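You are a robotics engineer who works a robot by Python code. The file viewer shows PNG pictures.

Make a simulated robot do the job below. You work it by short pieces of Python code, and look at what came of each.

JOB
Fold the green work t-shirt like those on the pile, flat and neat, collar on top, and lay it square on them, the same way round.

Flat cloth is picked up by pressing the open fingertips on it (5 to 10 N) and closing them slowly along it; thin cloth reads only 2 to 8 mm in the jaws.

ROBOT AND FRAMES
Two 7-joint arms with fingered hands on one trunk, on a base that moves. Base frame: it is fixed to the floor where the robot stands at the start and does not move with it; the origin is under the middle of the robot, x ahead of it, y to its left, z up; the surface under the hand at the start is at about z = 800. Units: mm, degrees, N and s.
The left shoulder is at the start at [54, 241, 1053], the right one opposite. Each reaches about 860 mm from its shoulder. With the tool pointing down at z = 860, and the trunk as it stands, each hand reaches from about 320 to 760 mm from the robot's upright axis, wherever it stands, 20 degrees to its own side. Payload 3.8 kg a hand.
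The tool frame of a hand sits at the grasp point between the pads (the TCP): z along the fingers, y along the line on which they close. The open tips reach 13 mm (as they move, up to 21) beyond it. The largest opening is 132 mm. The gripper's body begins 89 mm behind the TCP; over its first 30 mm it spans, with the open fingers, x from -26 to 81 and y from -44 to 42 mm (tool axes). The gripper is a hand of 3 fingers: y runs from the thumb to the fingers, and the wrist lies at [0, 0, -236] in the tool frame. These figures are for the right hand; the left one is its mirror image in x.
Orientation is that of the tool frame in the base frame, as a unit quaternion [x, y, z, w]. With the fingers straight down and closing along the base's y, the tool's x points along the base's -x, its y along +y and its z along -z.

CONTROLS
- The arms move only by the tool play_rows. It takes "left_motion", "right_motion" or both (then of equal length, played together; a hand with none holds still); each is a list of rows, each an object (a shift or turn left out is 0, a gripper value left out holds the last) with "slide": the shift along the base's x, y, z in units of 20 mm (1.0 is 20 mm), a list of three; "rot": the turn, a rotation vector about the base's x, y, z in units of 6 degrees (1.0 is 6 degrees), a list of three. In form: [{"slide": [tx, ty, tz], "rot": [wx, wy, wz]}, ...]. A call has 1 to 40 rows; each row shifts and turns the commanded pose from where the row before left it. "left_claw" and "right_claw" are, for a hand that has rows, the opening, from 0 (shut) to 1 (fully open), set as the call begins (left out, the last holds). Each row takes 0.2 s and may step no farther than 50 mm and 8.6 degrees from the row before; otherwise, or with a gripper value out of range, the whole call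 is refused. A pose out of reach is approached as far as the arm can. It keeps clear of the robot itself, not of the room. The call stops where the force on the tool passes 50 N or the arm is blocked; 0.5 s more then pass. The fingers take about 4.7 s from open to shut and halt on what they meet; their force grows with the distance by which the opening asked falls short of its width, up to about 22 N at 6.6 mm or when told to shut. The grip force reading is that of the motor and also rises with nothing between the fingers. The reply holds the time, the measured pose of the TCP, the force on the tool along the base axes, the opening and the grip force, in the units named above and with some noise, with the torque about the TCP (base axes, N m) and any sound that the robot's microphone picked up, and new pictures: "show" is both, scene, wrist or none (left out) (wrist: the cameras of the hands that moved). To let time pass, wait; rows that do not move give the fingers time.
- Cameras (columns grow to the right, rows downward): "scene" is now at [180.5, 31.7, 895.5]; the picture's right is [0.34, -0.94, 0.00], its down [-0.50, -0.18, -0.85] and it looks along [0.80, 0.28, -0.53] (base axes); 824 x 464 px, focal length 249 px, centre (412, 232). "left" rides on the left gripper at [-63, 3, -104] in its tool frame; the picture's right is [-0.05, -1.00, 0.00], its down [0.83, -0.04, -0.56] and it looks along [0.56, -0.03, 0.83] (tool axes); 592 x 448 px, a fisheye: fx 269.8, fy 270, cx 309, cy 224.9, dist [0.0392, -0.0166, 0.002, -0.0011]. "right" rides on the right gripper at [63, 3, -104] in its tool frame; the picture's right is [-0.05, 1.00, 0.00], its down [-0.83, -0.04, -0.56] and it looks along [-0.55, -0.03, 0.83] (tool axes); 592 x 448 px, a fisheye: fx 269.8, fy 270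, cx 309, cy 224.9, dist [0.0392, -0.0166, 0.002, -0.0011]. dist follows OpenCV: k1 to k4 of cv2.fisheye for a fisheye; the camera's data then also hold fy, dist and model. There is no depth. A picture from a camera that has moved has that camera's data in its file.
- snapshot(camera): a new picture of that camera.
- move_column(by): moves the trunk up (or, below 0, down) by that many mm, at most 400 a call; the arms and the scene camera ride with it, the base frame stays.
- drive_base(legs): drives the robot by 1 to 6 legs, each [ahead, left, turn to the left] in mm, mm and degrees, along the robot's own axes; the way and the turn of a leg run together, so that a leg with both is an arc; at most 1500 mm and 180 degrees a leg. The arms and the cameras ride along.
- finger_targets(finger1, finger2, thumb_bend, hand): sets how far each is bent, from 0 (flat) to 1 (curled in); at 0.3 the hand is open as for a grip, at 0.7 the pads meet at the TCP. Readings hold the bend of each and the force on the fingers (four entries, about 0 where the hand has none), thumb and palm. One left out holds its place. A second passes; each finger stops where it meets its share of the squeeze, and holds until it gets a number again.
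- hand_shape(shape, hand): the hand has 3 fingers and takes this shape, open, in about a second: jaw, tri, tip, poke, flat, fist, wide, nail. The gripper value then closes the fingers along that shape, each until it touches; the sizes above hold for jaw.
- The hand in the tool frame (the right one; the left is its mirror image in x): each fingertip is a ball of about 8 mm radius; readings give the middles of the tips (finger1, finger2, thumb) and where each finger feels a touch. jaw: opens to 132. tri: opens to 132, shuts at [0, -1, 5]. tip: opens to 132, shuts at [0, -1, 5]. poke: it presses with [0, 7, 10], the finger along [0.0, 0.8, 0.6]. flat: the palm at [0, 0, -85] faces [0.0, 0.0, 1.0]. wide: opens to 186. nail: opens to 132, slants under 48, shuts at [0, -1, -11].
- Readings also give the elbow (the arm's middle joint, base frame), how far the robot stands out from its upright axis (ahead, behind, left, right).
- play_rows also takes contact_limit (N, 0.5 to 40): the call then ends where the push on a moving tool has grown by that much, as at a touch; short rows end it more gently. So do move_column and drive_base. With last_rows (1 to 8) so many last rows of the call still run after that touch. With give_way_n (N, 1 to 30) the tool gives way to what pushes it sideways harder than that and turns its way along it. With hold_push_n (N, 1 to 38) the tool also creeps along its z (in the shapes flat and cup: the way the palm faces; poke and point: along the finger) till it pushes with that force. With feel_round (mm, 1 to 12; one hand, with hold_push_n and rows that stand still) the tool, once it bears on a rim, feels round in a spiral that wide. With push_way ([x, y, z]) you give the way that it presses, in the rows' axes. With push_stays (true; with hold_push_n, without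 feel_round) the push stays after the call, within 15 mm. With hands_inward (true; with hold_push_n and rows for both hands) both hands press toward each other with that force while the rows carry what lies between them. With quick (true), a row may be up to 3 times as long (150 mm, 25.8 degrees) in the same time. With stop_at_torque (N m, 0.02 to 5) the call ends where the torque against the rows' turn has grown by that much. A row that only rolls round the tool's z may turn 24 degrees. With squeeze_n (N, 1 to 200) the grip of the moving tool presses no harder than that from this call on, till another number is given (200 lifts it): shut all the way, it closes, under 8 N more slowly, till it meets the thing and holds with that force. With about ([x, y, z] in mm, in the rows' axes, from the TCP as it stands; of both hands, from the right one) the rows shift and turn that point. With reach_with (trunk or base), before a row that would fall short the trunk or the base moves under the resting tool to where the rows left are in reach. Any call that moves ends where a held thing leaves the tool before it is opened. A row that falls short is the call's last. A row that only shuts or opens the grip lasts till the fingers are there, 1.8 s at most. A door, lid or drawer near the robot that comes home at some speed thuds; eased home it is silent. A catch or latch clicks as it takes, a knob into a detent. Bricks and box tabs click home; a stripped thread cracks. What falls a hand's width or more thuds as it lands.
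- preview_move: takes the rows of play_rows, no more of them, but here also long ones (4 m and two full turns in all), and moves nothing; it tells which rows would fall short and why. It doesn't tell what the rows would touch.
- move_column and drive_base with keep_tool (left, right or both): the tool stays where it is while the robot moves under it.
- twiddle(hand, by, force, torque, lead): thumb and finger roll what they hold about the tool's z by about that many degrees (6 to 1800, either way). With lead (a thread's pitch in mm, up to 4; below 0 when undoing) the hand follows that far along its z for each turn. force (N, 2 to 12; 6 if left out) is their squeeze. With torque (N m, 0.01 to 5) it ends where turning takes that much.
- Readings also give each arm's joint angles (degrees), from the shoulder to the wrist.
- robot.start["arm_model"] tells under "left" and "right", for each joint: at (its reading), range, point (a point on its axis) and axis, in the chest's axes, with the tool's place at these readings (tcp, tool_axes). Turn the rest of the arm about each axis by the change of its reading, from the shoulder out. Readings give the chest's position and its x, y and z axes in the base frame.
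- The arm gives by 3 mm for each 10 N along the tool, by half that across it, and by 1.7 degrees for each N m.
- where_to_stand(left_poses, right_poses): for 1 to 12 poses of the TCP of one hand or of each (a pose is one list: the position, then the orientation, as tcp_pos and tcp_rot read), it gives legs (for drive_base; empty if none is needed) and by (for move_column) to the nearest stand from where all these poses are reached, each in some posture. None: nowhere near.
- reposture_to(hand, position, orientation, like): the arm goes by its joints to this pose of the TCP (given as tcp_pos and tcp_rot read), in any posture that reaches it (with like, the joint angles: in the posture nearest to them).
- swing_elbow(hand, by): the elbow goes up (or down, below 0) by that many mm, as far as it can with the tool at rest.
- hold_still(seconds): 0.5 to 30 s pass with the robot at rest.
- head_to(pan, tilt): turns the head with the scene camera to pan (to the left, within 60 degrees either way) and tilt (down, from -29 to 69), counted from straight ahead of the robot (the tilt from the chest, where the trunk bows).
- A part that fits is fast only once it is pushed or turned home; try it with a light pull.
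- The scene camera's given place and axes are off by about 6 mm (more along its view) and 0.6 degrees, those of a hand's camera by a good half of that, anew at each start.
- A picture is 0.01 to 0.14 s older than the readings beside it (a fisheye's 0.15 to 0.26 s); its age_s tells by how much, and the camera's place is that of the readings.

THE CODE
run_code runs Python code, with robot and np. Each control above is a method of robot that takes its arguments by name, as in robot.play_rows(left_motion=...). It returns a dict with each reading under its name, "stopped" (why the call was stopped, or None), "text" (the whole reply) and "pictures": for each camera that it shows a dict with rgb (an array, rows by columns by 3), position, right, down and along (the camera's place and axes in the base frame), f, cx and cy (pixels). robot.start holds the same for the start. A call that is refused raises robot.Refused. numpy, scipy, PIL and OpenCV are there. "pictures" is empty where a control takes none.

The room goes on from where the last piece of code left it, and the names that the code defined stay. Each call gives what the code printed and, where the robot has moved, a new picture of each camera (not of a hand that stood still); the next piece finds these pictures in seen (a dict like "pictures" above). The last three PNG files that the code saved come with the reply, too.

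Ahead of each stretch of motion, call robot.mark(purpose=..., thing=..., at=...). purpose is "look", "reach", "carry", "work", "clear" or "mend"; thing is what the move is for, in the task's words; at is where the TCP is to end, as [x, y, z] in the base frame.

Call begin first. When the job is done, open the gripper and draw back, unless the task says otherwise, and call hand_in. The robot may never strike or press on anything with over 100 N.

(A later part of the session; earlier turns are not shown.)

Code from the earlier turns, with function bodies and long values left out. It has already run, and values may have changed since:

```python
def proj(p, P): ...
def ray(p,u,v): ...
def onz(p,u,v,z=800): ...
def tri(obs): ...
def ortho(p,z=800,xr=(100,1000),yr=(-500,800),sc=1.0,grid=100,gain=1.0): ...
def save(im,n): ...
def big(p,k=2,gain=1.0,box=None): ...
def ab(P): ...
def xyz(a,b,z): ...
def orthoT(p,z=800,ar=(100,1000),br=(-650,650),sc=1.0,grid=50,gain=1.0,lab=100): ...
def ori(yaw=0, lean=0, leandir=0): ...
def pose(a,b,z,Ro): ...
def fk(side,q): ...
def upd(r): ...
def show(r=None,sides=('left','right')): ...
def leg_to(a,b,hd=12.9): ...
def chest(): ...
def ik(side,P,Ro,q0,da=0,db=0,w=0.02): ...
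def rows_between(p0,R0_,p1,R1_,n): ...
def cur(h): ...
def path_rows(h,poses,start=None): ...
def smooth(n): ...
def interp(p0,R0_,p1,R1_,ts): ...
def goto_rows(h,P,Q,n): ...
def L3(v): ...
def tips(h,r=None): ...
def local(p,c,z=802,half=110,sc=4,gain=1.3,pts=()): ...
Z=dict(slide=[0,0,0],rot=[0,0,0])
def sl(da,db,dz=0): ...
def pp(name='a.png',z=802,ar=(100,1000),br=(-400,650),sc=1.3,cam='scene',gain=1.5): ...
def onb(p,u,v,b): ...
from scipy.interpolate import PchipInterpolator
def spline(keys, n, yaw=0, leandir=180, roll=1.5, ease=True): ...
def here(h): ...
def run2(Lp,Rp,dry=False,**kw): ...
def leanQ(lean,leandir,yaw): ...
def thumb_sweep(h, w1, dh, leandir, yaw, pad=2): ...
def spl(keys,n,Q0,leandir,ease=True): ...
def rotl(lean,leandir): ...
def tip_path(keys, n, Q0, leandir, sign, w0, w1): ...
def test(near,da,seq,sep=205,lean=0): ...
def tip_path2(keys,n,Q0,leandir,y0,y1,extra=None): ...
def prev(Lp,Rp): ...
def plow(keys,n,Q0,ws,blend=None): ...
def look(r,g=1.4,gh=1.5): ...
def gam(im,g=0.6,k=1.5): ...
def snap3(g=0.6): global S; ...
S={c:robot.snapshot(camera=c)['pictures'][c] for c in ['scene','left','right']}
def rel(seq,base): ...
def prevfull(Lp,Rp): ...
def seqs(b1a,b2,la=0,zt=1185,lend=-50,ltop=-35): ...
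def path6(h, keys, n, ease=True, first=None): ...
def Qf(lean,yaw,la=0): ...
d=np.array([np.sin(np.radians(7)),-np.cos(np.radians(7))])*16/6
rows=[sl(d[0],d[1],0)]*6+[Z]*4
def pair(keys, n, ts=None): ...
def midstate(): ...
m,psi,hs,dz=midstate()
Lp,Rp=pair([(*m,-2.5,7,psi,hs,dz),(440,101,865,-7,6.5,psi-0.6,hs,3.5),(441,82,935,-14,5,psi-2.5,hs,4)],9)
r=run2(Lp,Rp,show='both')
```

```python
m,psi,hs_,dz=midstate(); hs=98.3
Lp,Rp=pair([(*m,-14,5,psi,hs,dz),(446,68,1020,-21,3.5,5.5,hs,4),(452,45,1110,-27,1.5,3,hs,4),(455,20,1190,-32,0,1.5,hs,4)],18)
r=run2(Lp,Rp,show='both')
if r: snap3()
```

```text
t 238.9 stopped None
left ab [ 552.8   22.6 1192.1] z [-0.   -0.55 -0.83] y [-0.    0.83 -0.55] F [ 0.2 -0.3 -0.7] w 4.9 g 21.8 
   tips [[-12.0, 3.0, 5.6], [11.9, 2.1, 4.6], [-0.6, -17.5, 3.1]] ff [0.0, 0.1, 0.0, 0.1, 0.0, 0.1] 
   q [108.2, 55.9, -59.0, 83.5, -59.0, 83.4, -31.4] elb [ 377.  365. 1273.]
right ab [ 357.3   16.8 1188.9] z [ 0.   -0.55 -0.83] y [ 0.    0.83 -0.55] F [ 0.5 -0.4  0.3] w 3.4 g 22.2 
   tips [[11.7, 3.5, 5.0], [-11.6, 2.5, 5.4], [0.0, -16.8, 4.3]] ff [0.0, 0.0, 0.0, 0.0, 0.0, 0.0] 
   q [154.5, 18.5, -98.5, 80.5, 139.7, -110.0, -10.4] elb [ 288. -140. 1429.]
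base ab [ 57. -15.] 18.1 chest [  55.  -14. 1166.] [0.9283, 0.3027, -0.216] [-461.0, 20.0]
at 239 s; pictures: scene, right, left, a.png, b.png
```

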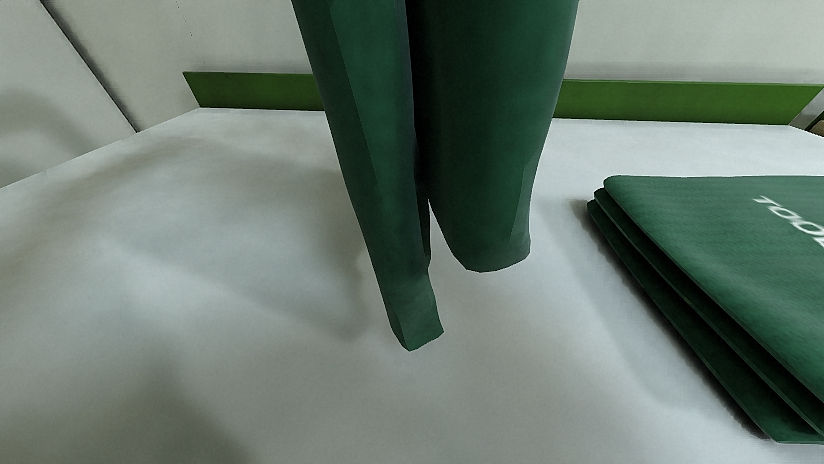

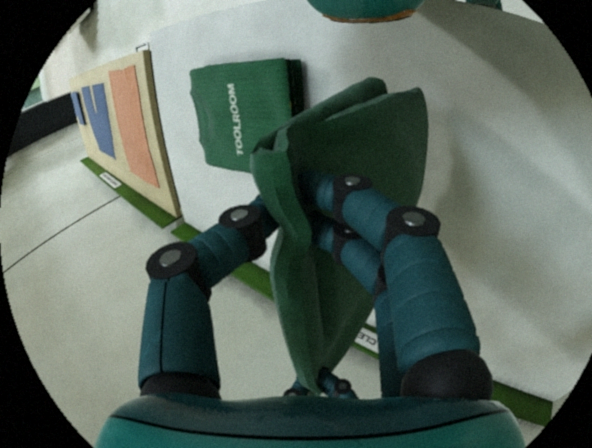

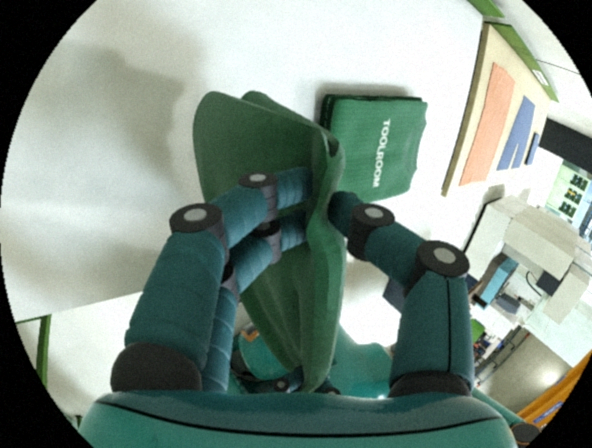

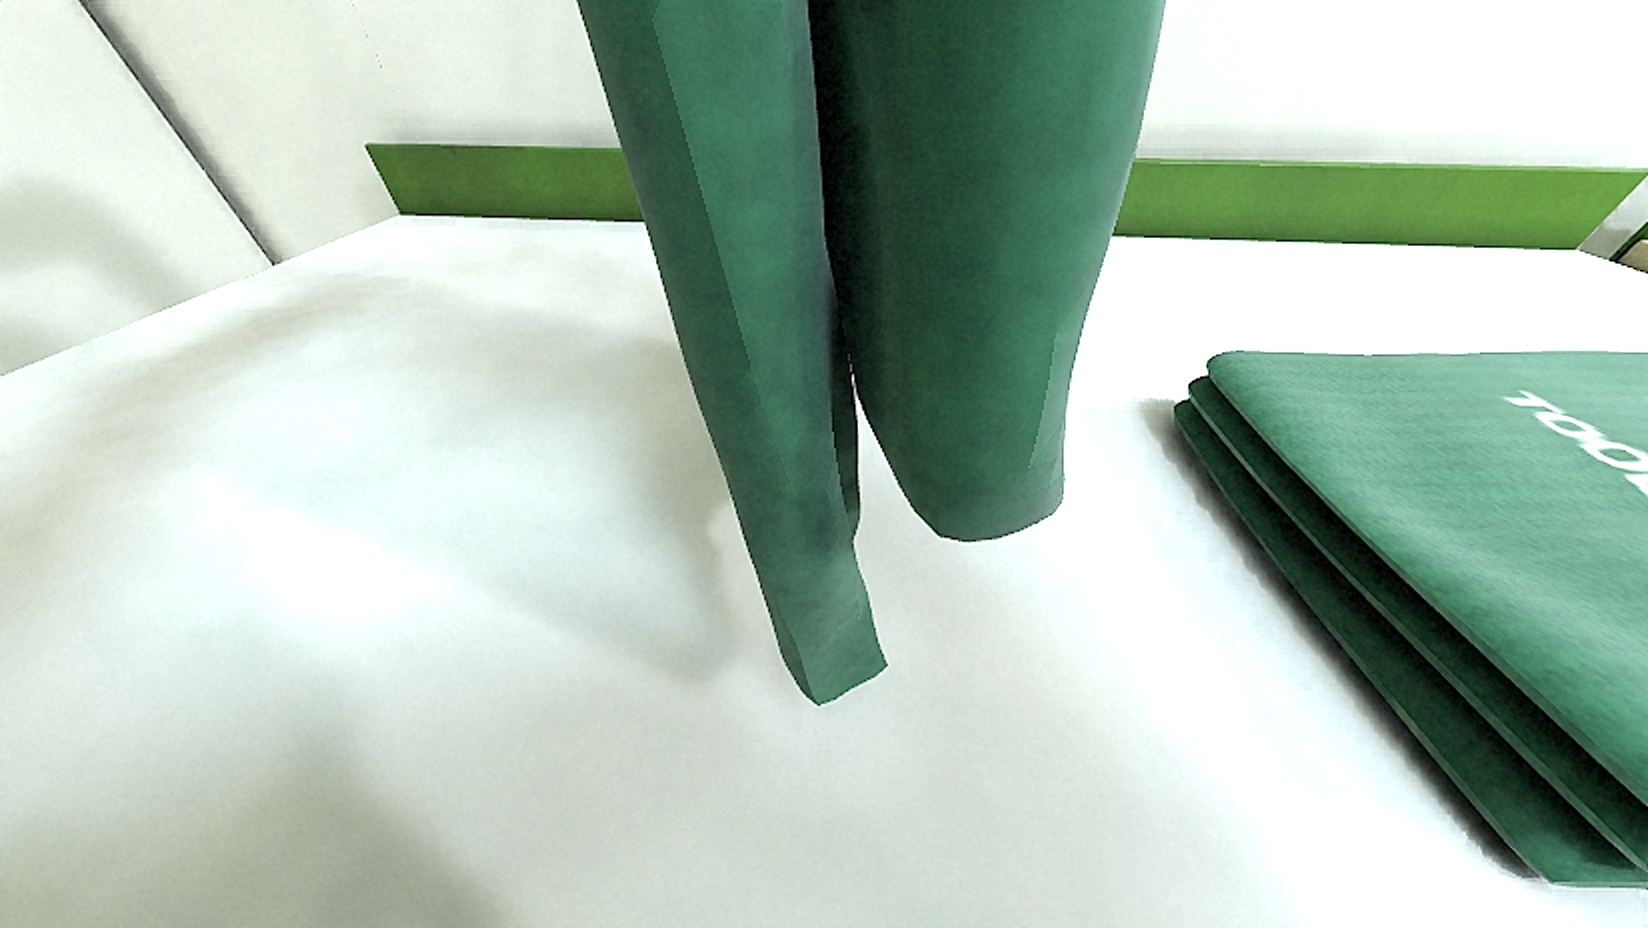

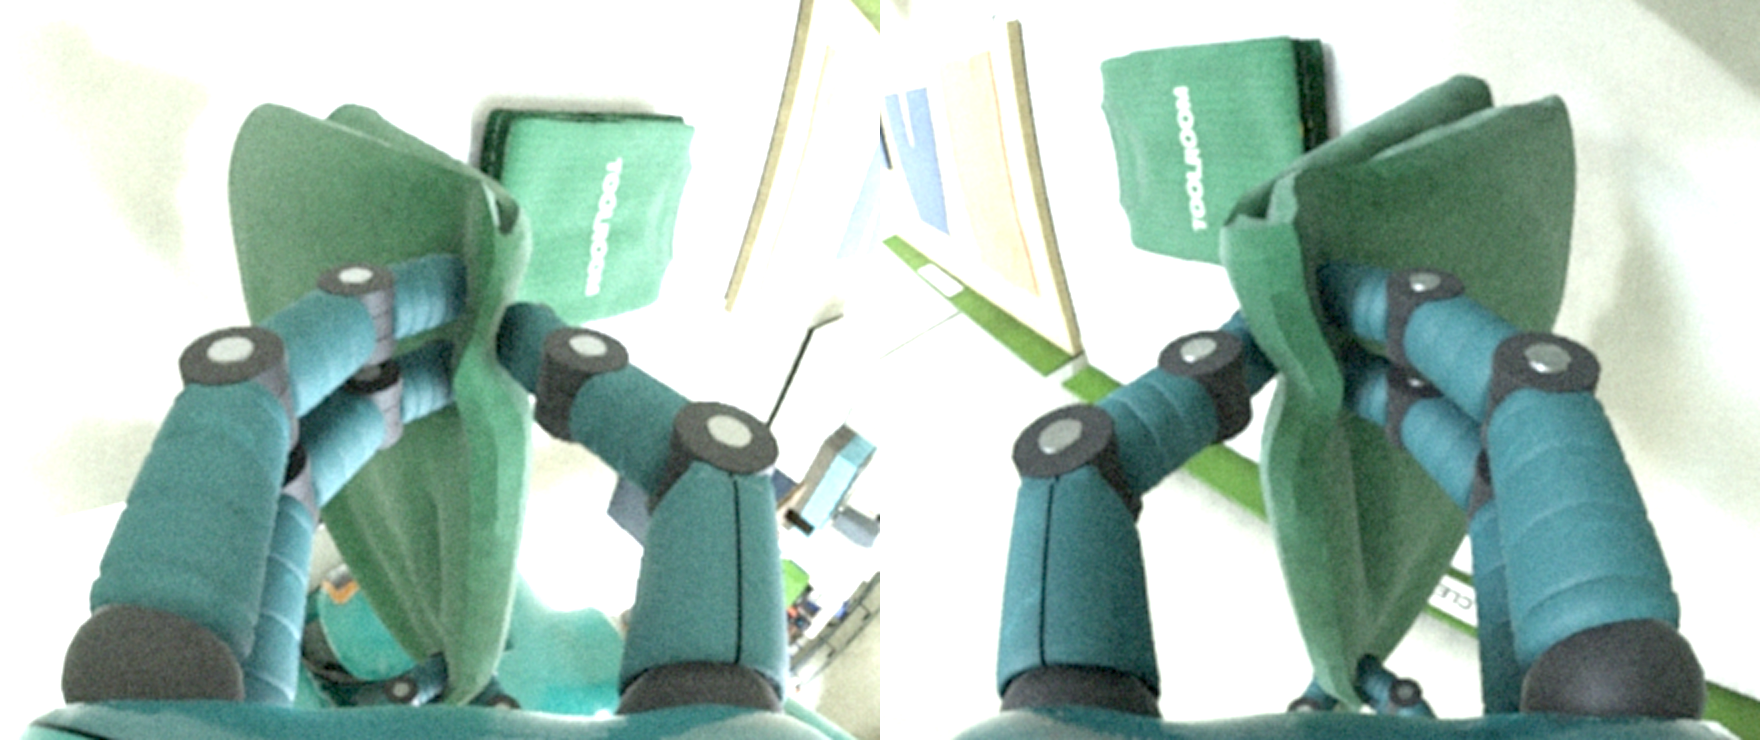

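```python
for a_ in (315,325,335):
    d=ray(S['scene'],410,351); o=np.asarray(S['scene']['position']); t=(a_-ab(o)[0])/ab(d)[0]; 
    d2=ray(S['scene'],485,272); t2=(a_-ab(o)[0])/ab(d2)[0]
    print(a_,ab(o+t*d).round(),ab(o+t2*d2).round())
save(np.hstack([gam(orthoT(S[c],z,(220,600),(-640,-200),1.8,grid=20,gain=1,lab=40),0.9,1.1) for c,z in [('left',855),('right',850)]]),'c.png')
save(np.hstack([big(S['left'],6,1.2,(310,80,440,215)),big(S['right'],6,1.5,(180,45,310,180))]),'b.png')
print([ab(S[c]['position']).round() for c in S])
```

```text
315 [315. -14. 861.] [315. -45. 937.]
325 [325. -14. 837.] [325. -50. 925.]
335 [335. -13. 813.] [335. -54. 912.]
[array([ 250.,  -15., 1018.]), array([ 616.,   83., 1276.]), array([ 294.,   77., 1274.])]
at 239 s; pictures: c.png, b.png
```

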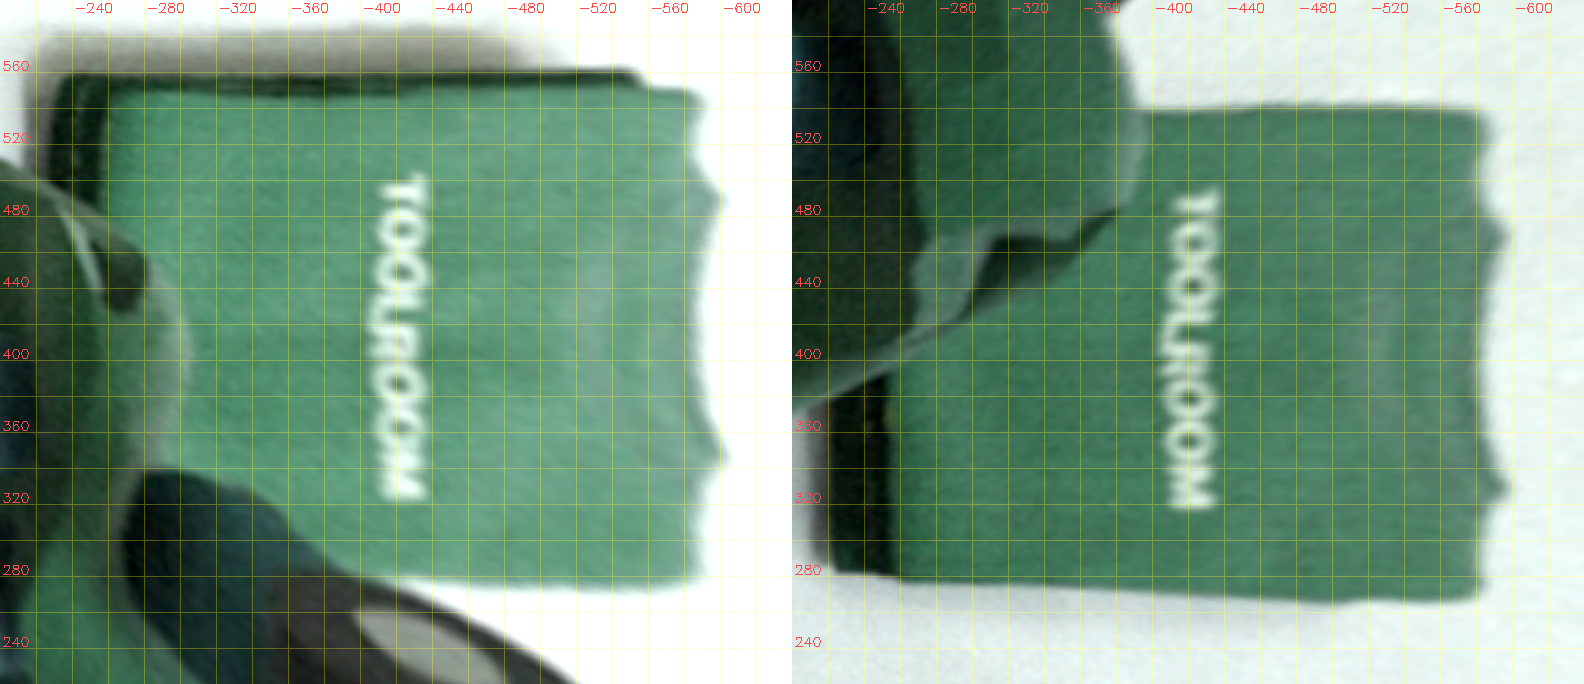

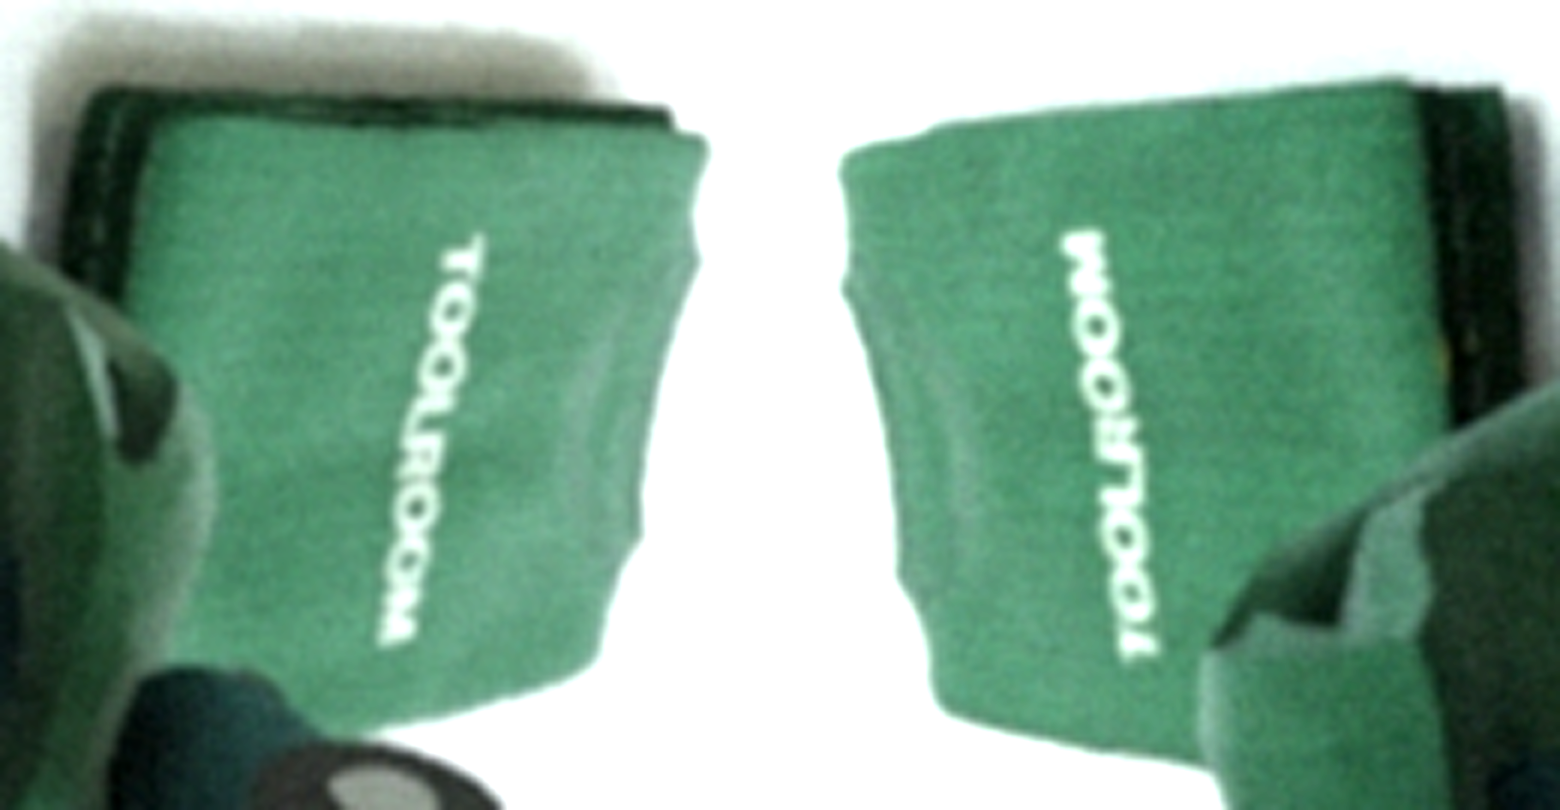

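```python
m,psi,hs_,dz=midstate()
Lp,Rp=pair([(*m,-32,0,psi,hs,dz),(455,-60,1200,-32,0,1.3,hs,4),(455,-170,1204,-32,0,1.1,hs,4),(455,-270,1204,-32,0,1,hs,4)],16)
sh=(46,330)
def shift(keys): return [(k[0]+sh[0],k[1]+sh[1],*k[2:]) for k in keys]
keys2=[(409,-600,1204,-32,0,1,hs,4),(409,-575,1150,-34,0,1,hs,4),(409,-500,1075,-38,0,1,hs,4),(409,-410,1000,-43,0,1,hs,4),(409,-330,930,-48,0,1,hs,4),(409,-268,878,-52,0,1,hs,4)]
L2,R2=pair(shift(keys2),18)
L3_,R3_=pair(shift([keys2[-1],(409,-240,893,-50,0,1,hs,4),(409,-205,915,-42,0,1,hs,4)]),5)
print(prevfull(Lp,Rp)); print(prevfull(Lp+L2+L3_,Rp+R2+R3_))
```

```text
every row is in reach
right hand would fall short: row 37 (row 37: joint 2, 6 at its end (1 is at the shoulder); short by 18.0 mm and 2.0 degrees; another posture of the arm reaches the last pose; with reach_with the robot looks for a place from which the rows are in reach)
at 240 s; pictures: scene
```

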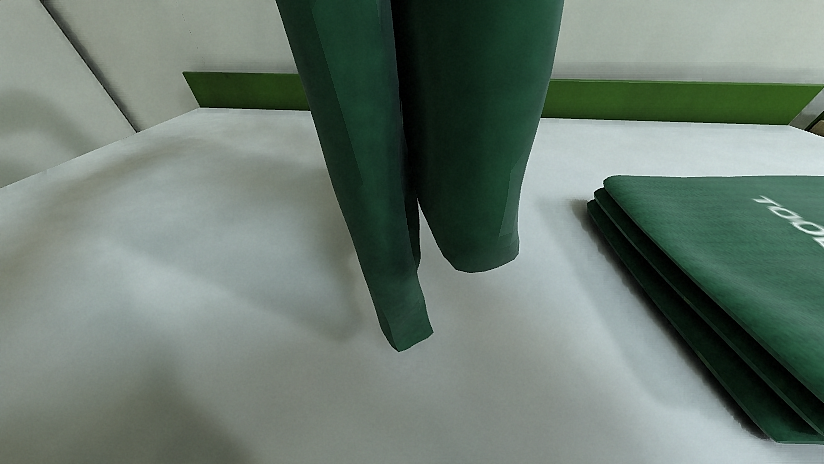

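```python
Lp,Rp=pair([(*m,-32,0,psi,hs,dz),(455,-65,1200,-32,0,1.3,hs,4),(455,-180,1204,-33,0,1.1,hs,4),(455,-290,1204,-34,0,1,hs,4)],17)
sh=(46,310)
L2,R2=pair(shift(keys2),17)
L3_,R3_=pair(shift([keys2[-1],(409,-240,893,-50,0,1,hs,4),(409,-205,915,-42,0,1,hs,4)]),5)
t=prevfull(Lp+L2+L3_,Rp+R2+R3_); print(t)
if t.startswith('every'):
    robot.mark(purpose="carry",thing="green t-shirt, folded: to the pile",at=L3(xyz(311,-600,1202)))
    r=run2(Lp,Rp,show='both')
    if r: snap3()
```

```text
every row is in reach
t 244.3 stopped None
left ab [ 553.6 -286.8 1205.6] z [ 0.   -0.58 -0.82] y [ 0.    0.82 -0.58] F [ 0.3 -0.1 -0.3] w 4.9 g 22.0 
   tips [[-12.0, 3.0, 5.6], [11.9, 2.1, 4.6], [-0.6, -17.5, 3.1]] ff [0.0, 0.1, 0.1, 0.0, 0.0, 0.1] 
   q [131.2, -1.7, -61.9, 14.3, -63.5, 82.6, -40.6] elb [ 340.   34. 1299.]
right ab [ 357.1 -290.7 1201.1] z [-0.   -0.58 -0.82] y [-0.    0.82 -0.58] F [ 0.6 -0.5  0.3] w 3.4 g 22.1 
   tips [[11.7, 3.5, 5.0], [-11.6, 2.5, 5.4], [0.0, -16.8, 4.3]] ff [0.0, 0.0, 0.1, 0.0, 0.1, 0.0] 
   q [154.7, 72.0, -106.3, 124.0, 122.8, -114.3, -21.5] elb [ 237. -428. 1419.]
base ab [ 57. -15.] 18.1 chest [  56.  -13. 1166.] [0.9282, 0.3026, -0.2165] [-461.0, 20.0]
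at 245 s; pictures: scene, right, left, a.png, b.png
```

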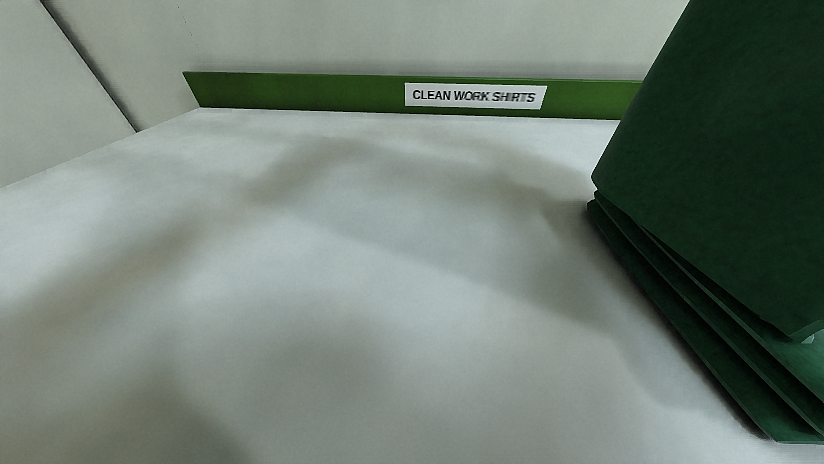

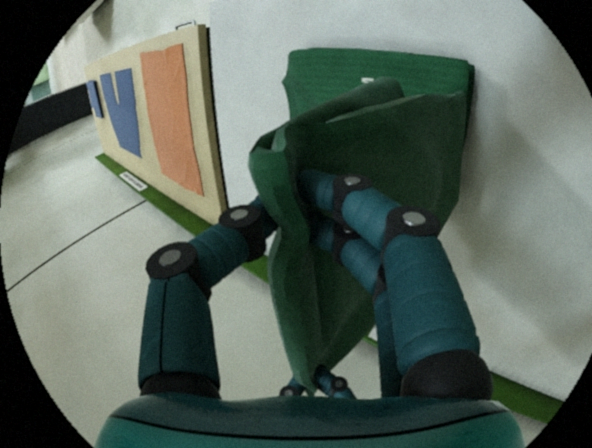

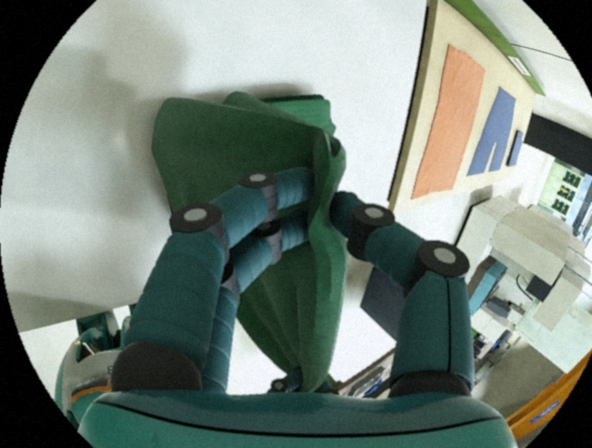

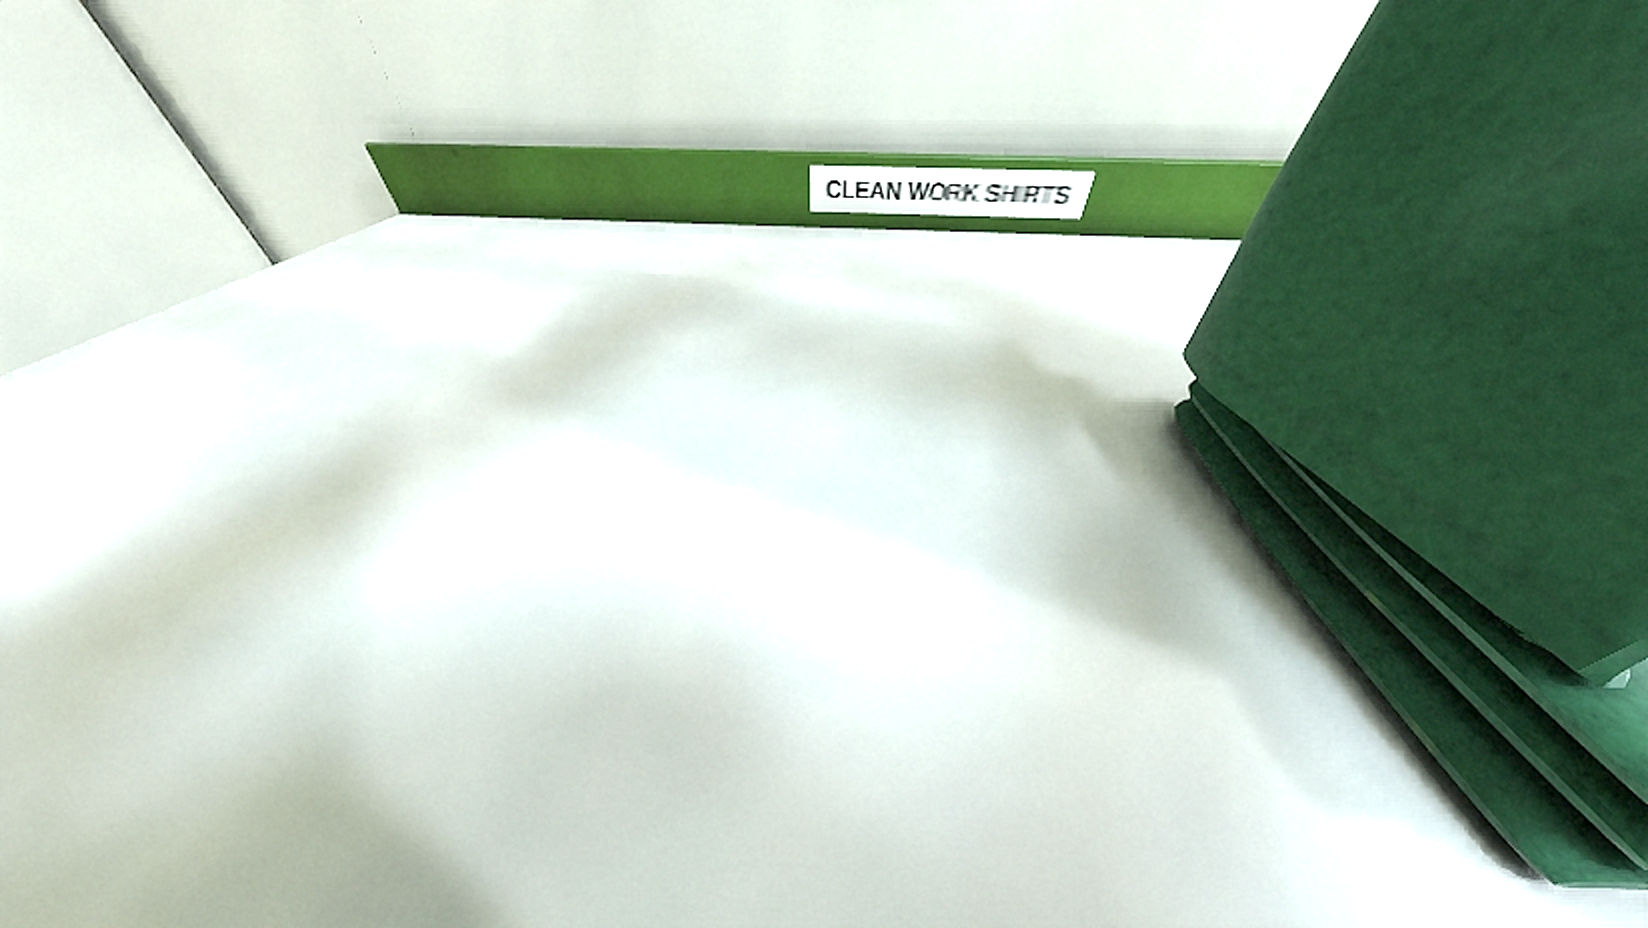

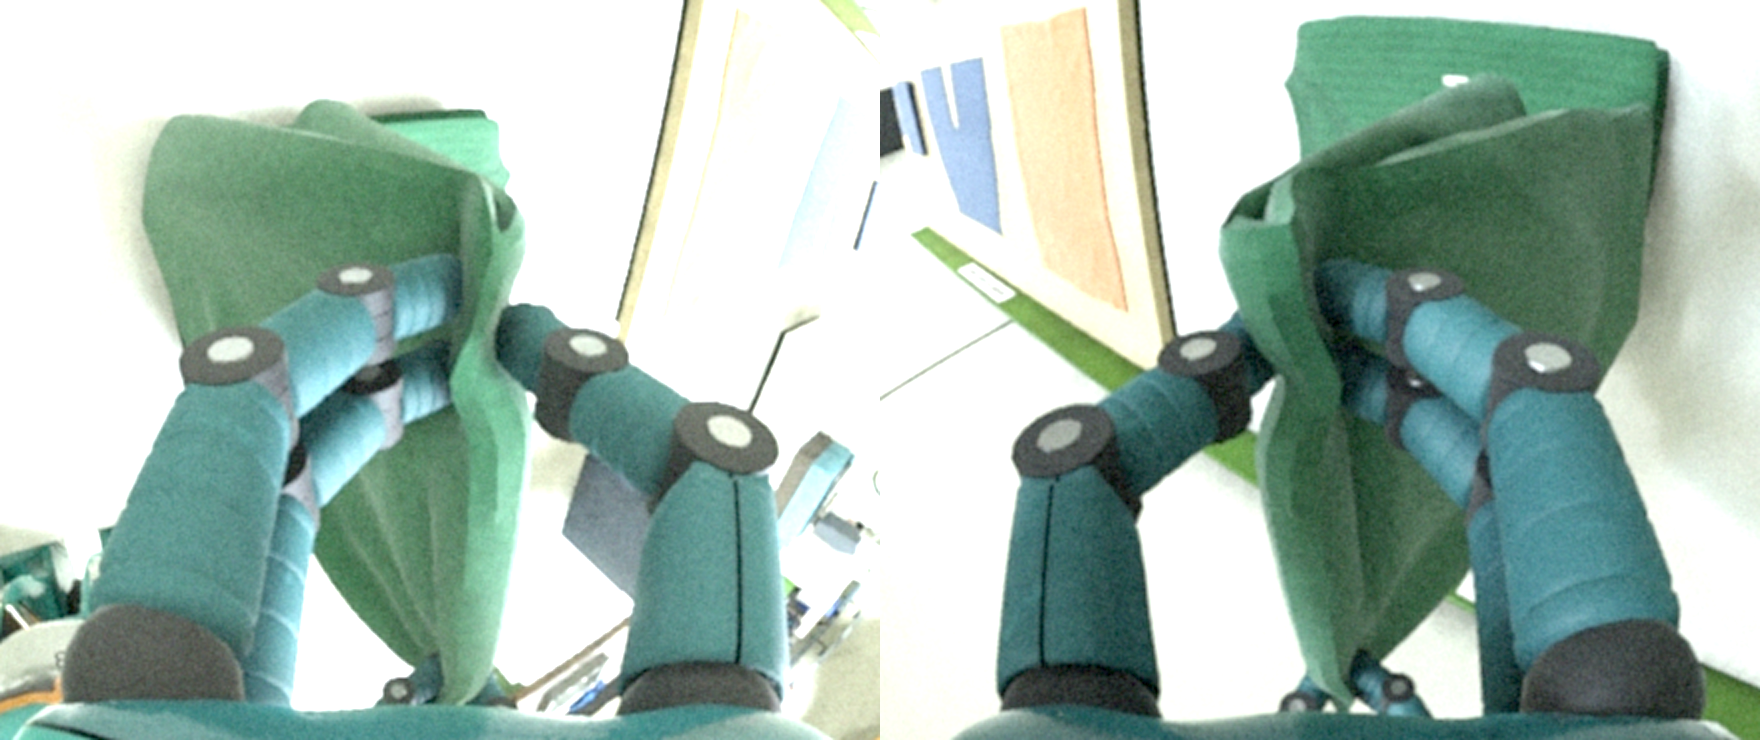

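```python
S={c:robot.snapshot(camera=c)['pictures'][c] for c in ['scene','left','right']}
save(gam(big(S['scene'],5,1,(560,140,824,400))),'a.png')
save(np.hstack([gam(big(S['left'],5,1,(130,70,280,230)),0.7,1.3),gam(big(S['right'],5,1,(350,50,500,210)),0.7,1.5)]),'b.png')
for nm,obs in [('near',[('scene',795,340),('right',465,92)]),('far',[('scene',592,178),('left',163,100)])]:
    X,res=tri([(S[c],u,v) for c,u,v in obs]); print(nm,ab(X).round(1),np.round(res,1))
```

```text
near [ 321.3 -261.1  859.2] [0.1 0.1]
far [ 569.8 -274.2  834.9] [2.7 2.7]
at 246 s; pictures: a.png, b.png
```

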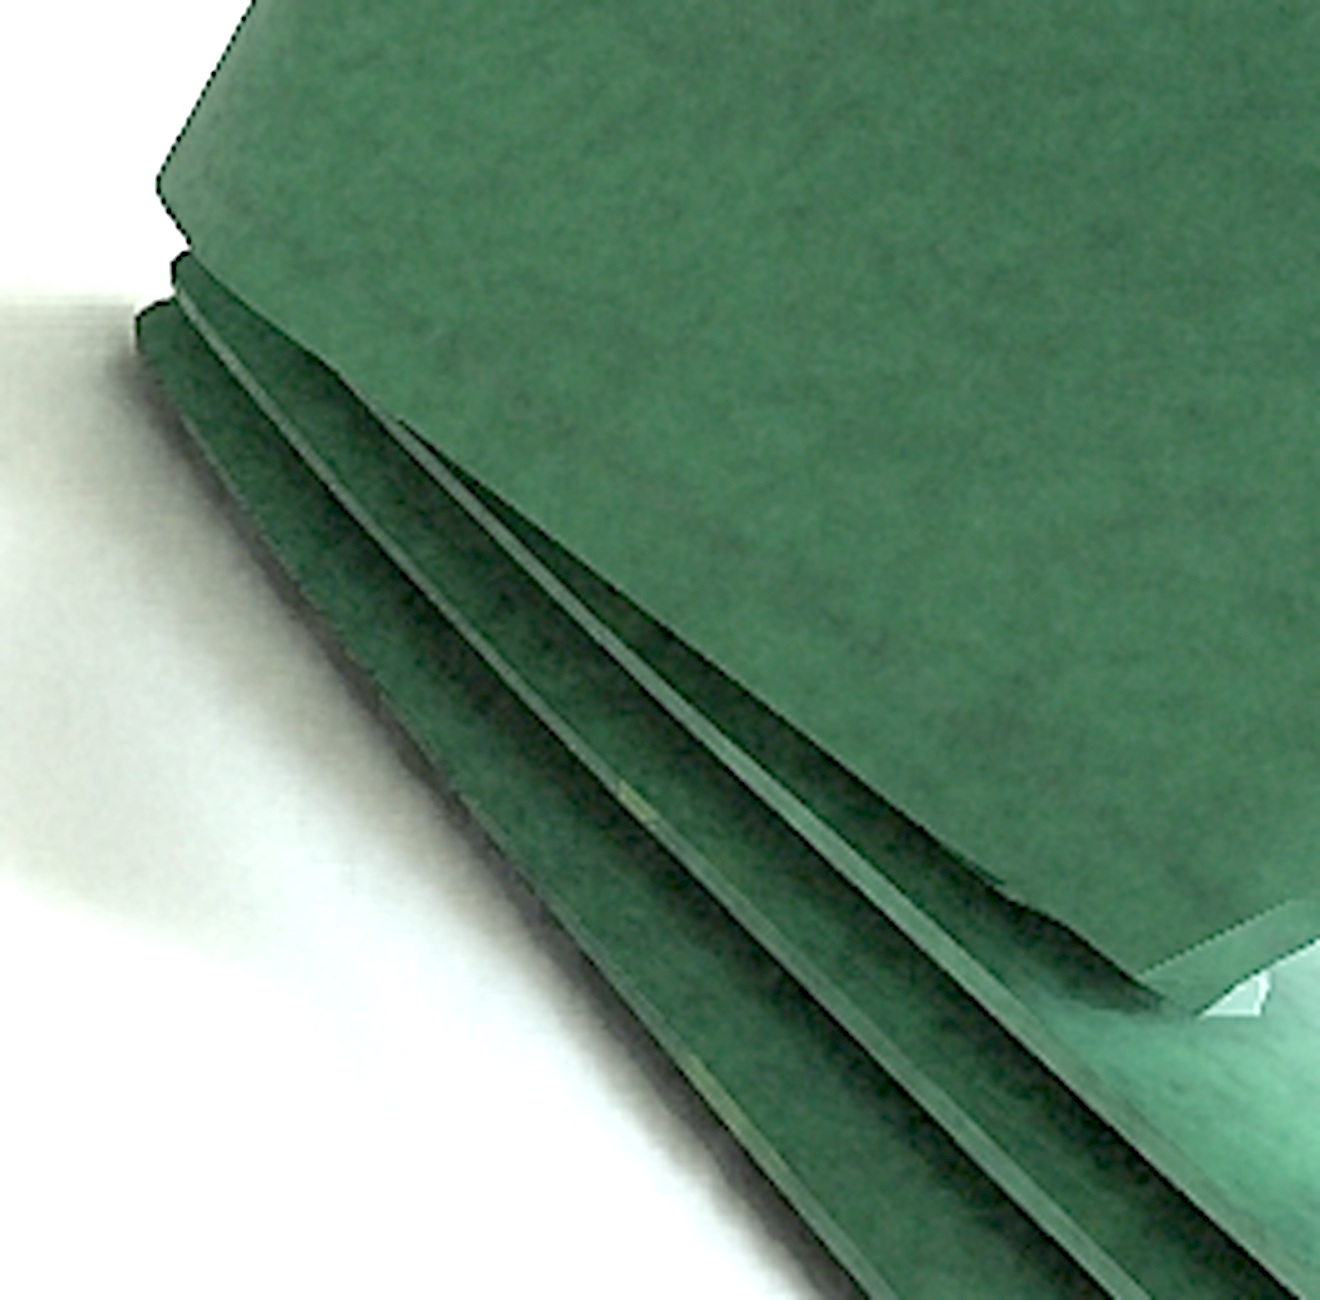

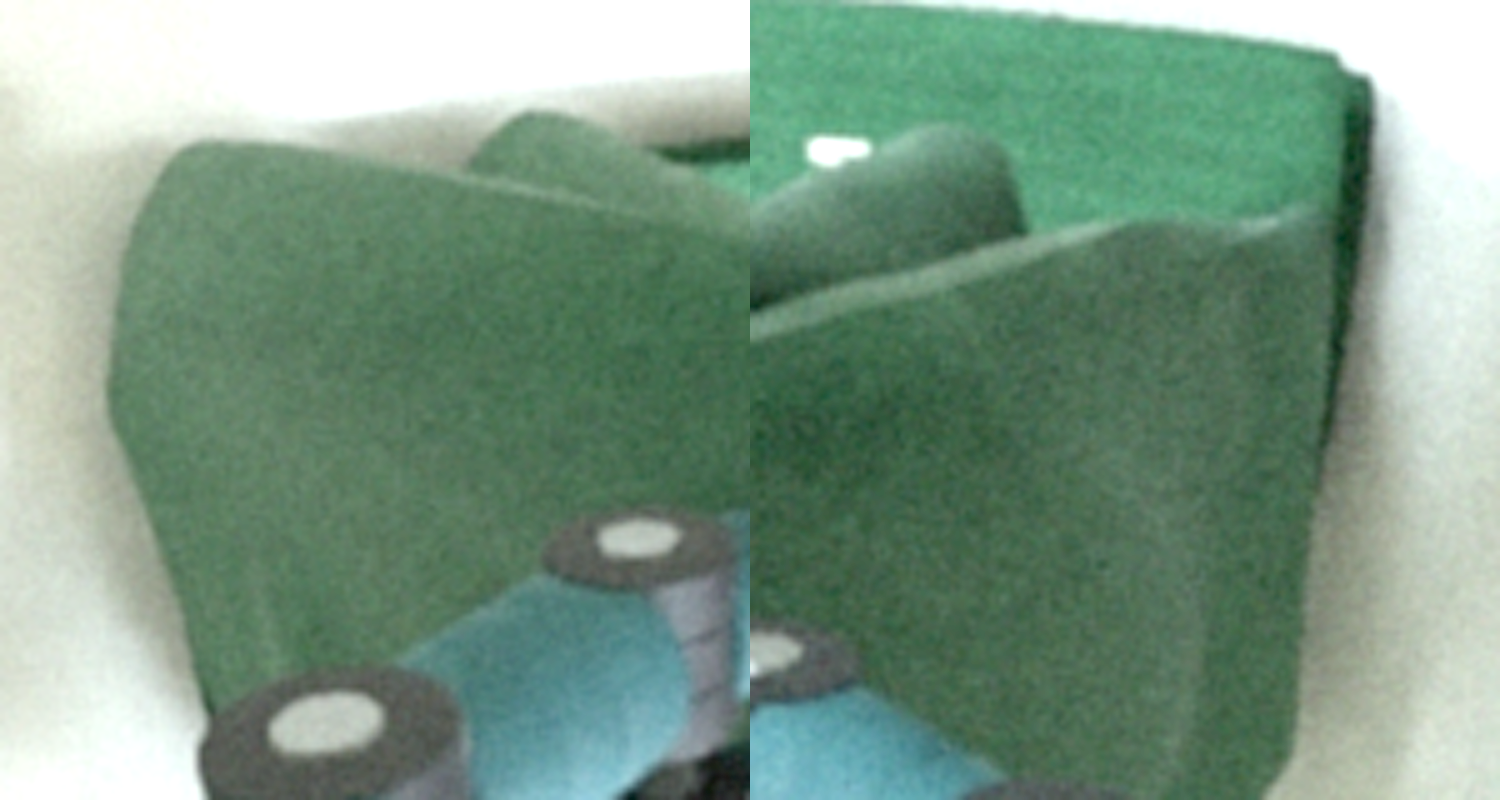

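```python
m,psi,hs_,dz=midstate()
for (a_,b_,z_,ln) in [(455,-289,1236,-34),(450,-280,1236,-30),(440,-280,1236,-30),(445,-270,1236,-28),(440,-275,1236,-26),(430,-285,1236,-28)]:
    Lp,Rp=pair([(*m,-34,0,psi,hs,dz),(a_,b_,z_,ln,0,1,hs,5)],5)
    print(a_,b_,z_,ln,prevfull(Lp,Rp)[:150])
```

```text
455 -289 1236 -34 left hand would fall short: row 2, 3, 4 (row 2: the arm is stretched; short by 8.0 mm and 0.0 degrees; no clear posture reaches the last pose from her
450 -280 1236 -30 left hand would fall short: row 2, 3, 4 (row 2: the arm is stretched; short by 8.0 mm and 1.0 degrees; no clear posture reaches the last pose from her
440 -280 1236 -30 left hand would fall short: row 3 (row 3: the arm is stretched; short by 9.0 mm and 1.0 degrees; no clear posture reaches the last pose from here; it 
445 -270 1236 -28 left hand would fall short: row 2, 4 (row 2: the arm is stretched; short by 6.0 mm and 1.0 degrees; no clear posture reaches the last pose from here; 
440 -275 1236 -26 left hand would fall short: row 2, 3, 4 (row 2: the arm is stretched; short by 9.0 mm and 2.0 degrees; no clear posture reaches the last pose from her
430 -285 1236 -28 left hand would fall short: row 2, 4 (row 2: the arm is stretched; short by 3.0 mm and 1.0 degrees; no clear posture reaches the last pose from here;
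at 246 s; pictures: scene
```

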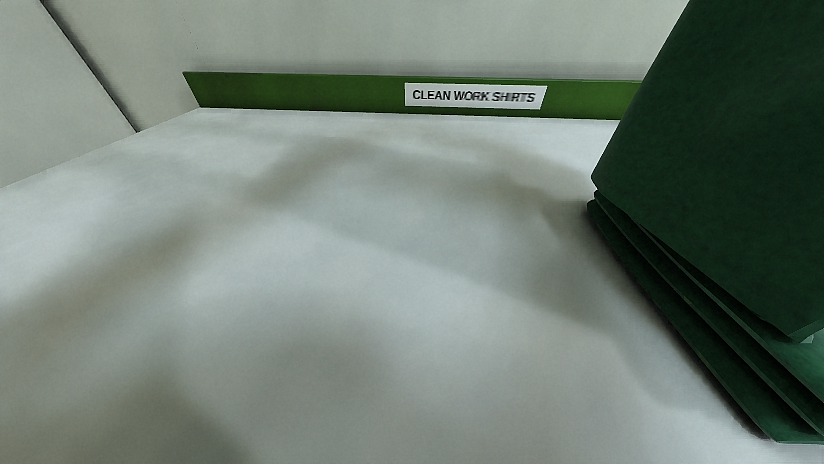

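```python
r=upd(robot.move_column(by=20)); show()
S={c:robot.snapshot(camera=c)['pictures'][c] for c in ['scene','left','right']}
save(gam(big(S['scene'],4,1,(540,100,824,420))),'a.png')
```

```text
t 247.1 stopped None
left ab [ 553.9 -287.5 1206.6] z [-0.   -0.58 -0.82] y [-0.    0.82 -0.58] F [ 0.2  0.2 -0.1] w 4.9 g 21.9 
   tips [[-12.0, 3.0, 5.6], [11.9, 2.1, 4.6], [-0.6, -17.5, 3.1]] ff [0.1, 0.0, 0.1, 0.1, 0.0, 0.1] 
   q [132.6, -1.8, -73.0, 12.6, -51.3, 81.8, -42.1] elb [ 337.   31. 1300.]
right ab [ 357.3 -291.6 1202.7] z [-0.   -0.58 -0.81] y [-0.    0.81 -0.58] F [ 0.6 -0.5  0.1] w 3.4 g 22.7 
   tips [[11.7, 3.5, 5.0], [-11.6, 2.5, 5.4], [0.0, -16.8, 4.3]] ff [0.0, 0.0, 0.0, 0.0, 0.1, 0.0] 
   q [155.9, 71.8, -107.8, 123.8, 123.0, -113.8, -22.2] elb [ 235. -426. 1423.]
base ab [ 57. -15.] 18.1 chest [  56.  -14. 1167.] [0.9285, 0.3028, -0.2149] [-463.0, 19.0]
at 247 s; pictures: scene, a.png
```

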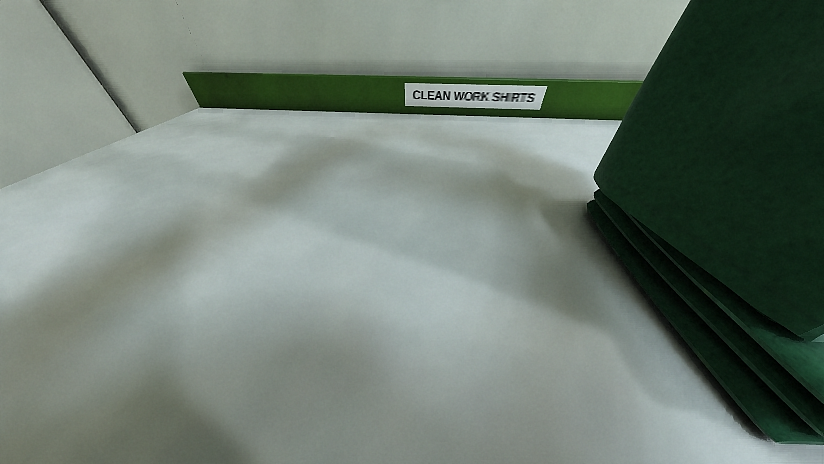

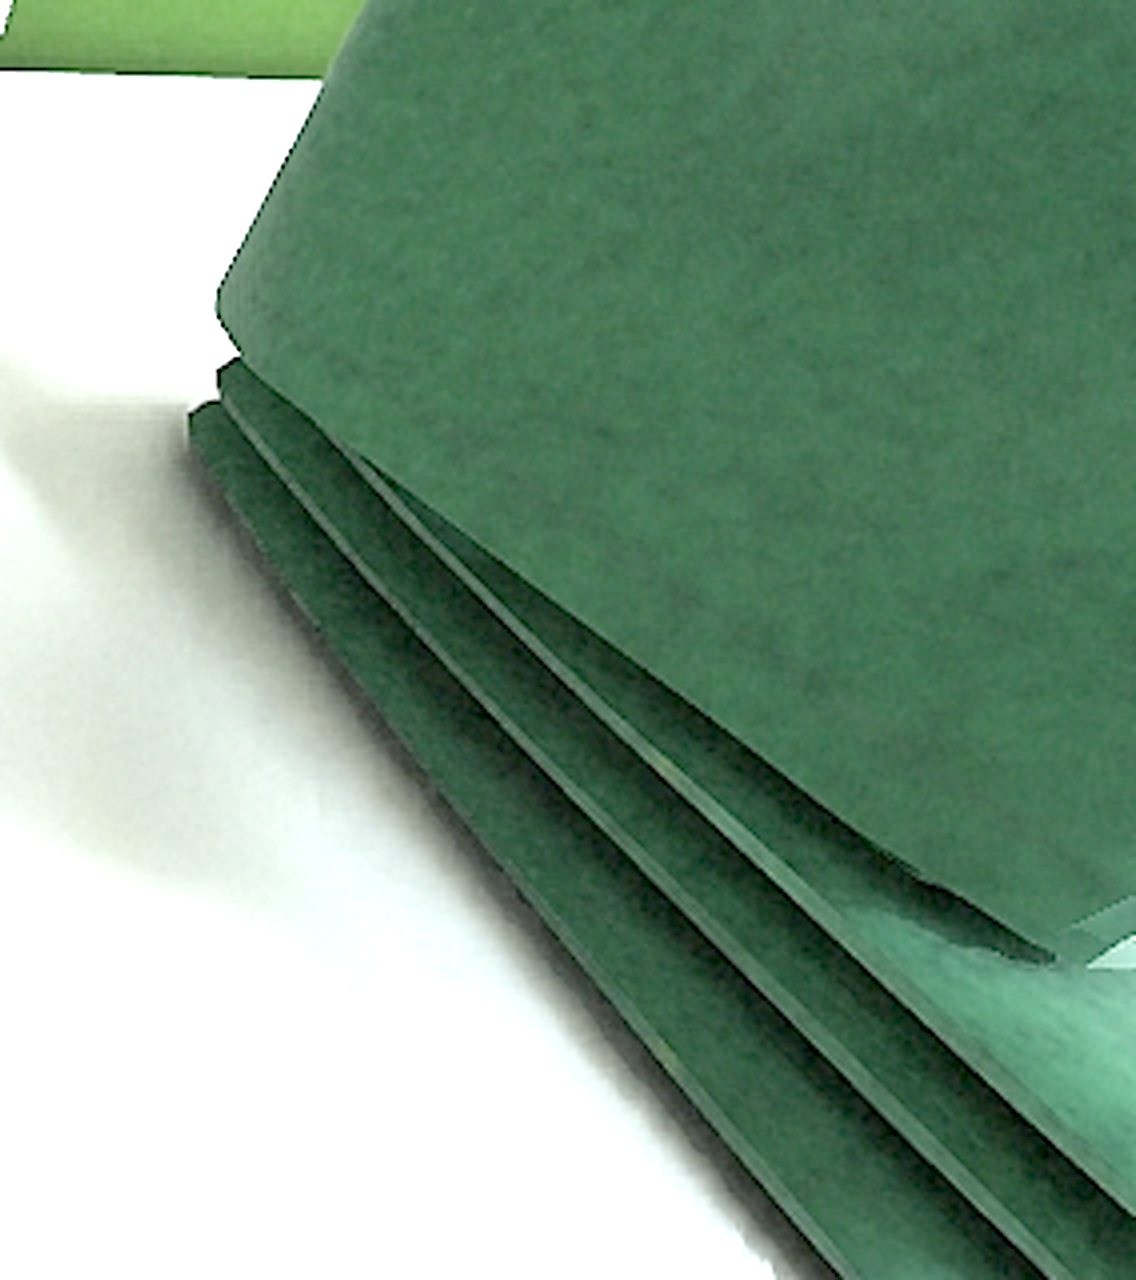

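```python
m,psi,hs_,dz=midstate()
for (a_,b_,z_,ln) in [(445,-255,1238,-32),(440,-260,1238,-32),(435,-265,1238,-32),(440,-250,1238,-30),(445,-240,1238,-30)]:
    Lp,Rp=pair([(*m,-34,0,psi,hs,dz),((m[0]+a_)/2-2,(m[1]+b_)/2+5,(m[2]+z_)/2-3,(ln-34)/2,0,1,hs,5),(a_,b_,z_,ln,0,1,hs,6)],6)
    print(a_,b_,z_,ln,prevfull(Lp,Rp)[:350])
```

```text
445 -255 1238 -32 every row is in reach
440 -260 1238 -32 every row is in reach
435 -265 1238 -32 every row is in reach
440 -250 1238 -30 every row is in reach
445 -240 1238 -30 every row is in reach
at 249 s; pictures: scene
```

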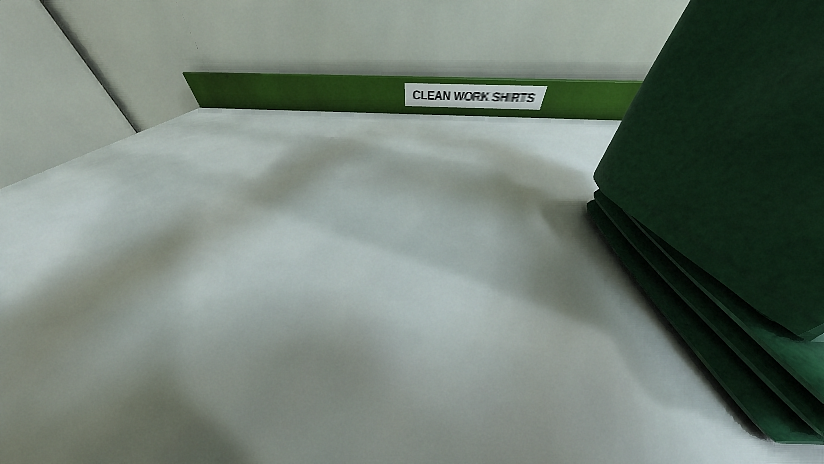

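```python
a_,b_,z_,ln=443,-258,1238,-32
Lp,Rp=pair([(*m,-34,0,psi,hs,dz),((m[0]+a_)/2-2,(m[1]+b_)/2+5,(m[2]+z_)/2-3,(ln-34)/2,0,1,hs,5),(a_,b_,z_,ln,0,1,hs,6)],6)
r=run2(Lp,Rp,show='both')
if r:
    S={c:robot.snapshot(camera=c)['pictures'][c] for c in ['scene','left','right']}
    save(gam(big(S['scene'],4,1,(500,60,824,420))),'a.png')
    save(orthoT(S['left'],800,(-300,700),(-1300,100),1.0,gain=1.1),'b.png')
```

```text
t 250.2 stopped None
left ab [ 540.9 -256.2 1240.9] z [ 0.   -0.55 -0.83] y [ 0.    0.83 -0.55] F [ 0.3 -0.2 -0.5] w 4.9 g 22.2 
   tips [[-12.0, 3.0, 5.6], [11.9, 2.1, 4.6], [-0.6, -17.5, 3.1]] ff [0.0, 0.0, 0.1, 0.0, 0.0, 0.1] 
   q [132.4, 9.5, -71.8, 31.3, -53.6, 81.3, -33.4] elb [ 357.   85. 1331.]
right ab [ 344.2 -259.1 1235.1] z [ 0.01 -0.55 -0.83] y [ 0.    0.83 -0.55] F [ 0.7 -0.3  0.1] w 3.4 g 22.1 
   tips [[11.7, 3.5, 5.0], [-11.6, 2.5, 5.4], [0.0, -16.8, 4.3]] ff [0.0, 0.0, 0.0, 0.0, 0.0, 0.1] 
   q [158.6, 67.9, -104.6, 119.3, 129.3, -115.3, -20.7] elb [ 229. -405. 1442.]
base ab [ 57. -15.] 18.1 chest [  54.  -13. 1168.] [0.93, 0.3032, -0.2079] [-463.0, 19.0]
at 250 s; pictures: scene, right, left, a.png, b.png
```

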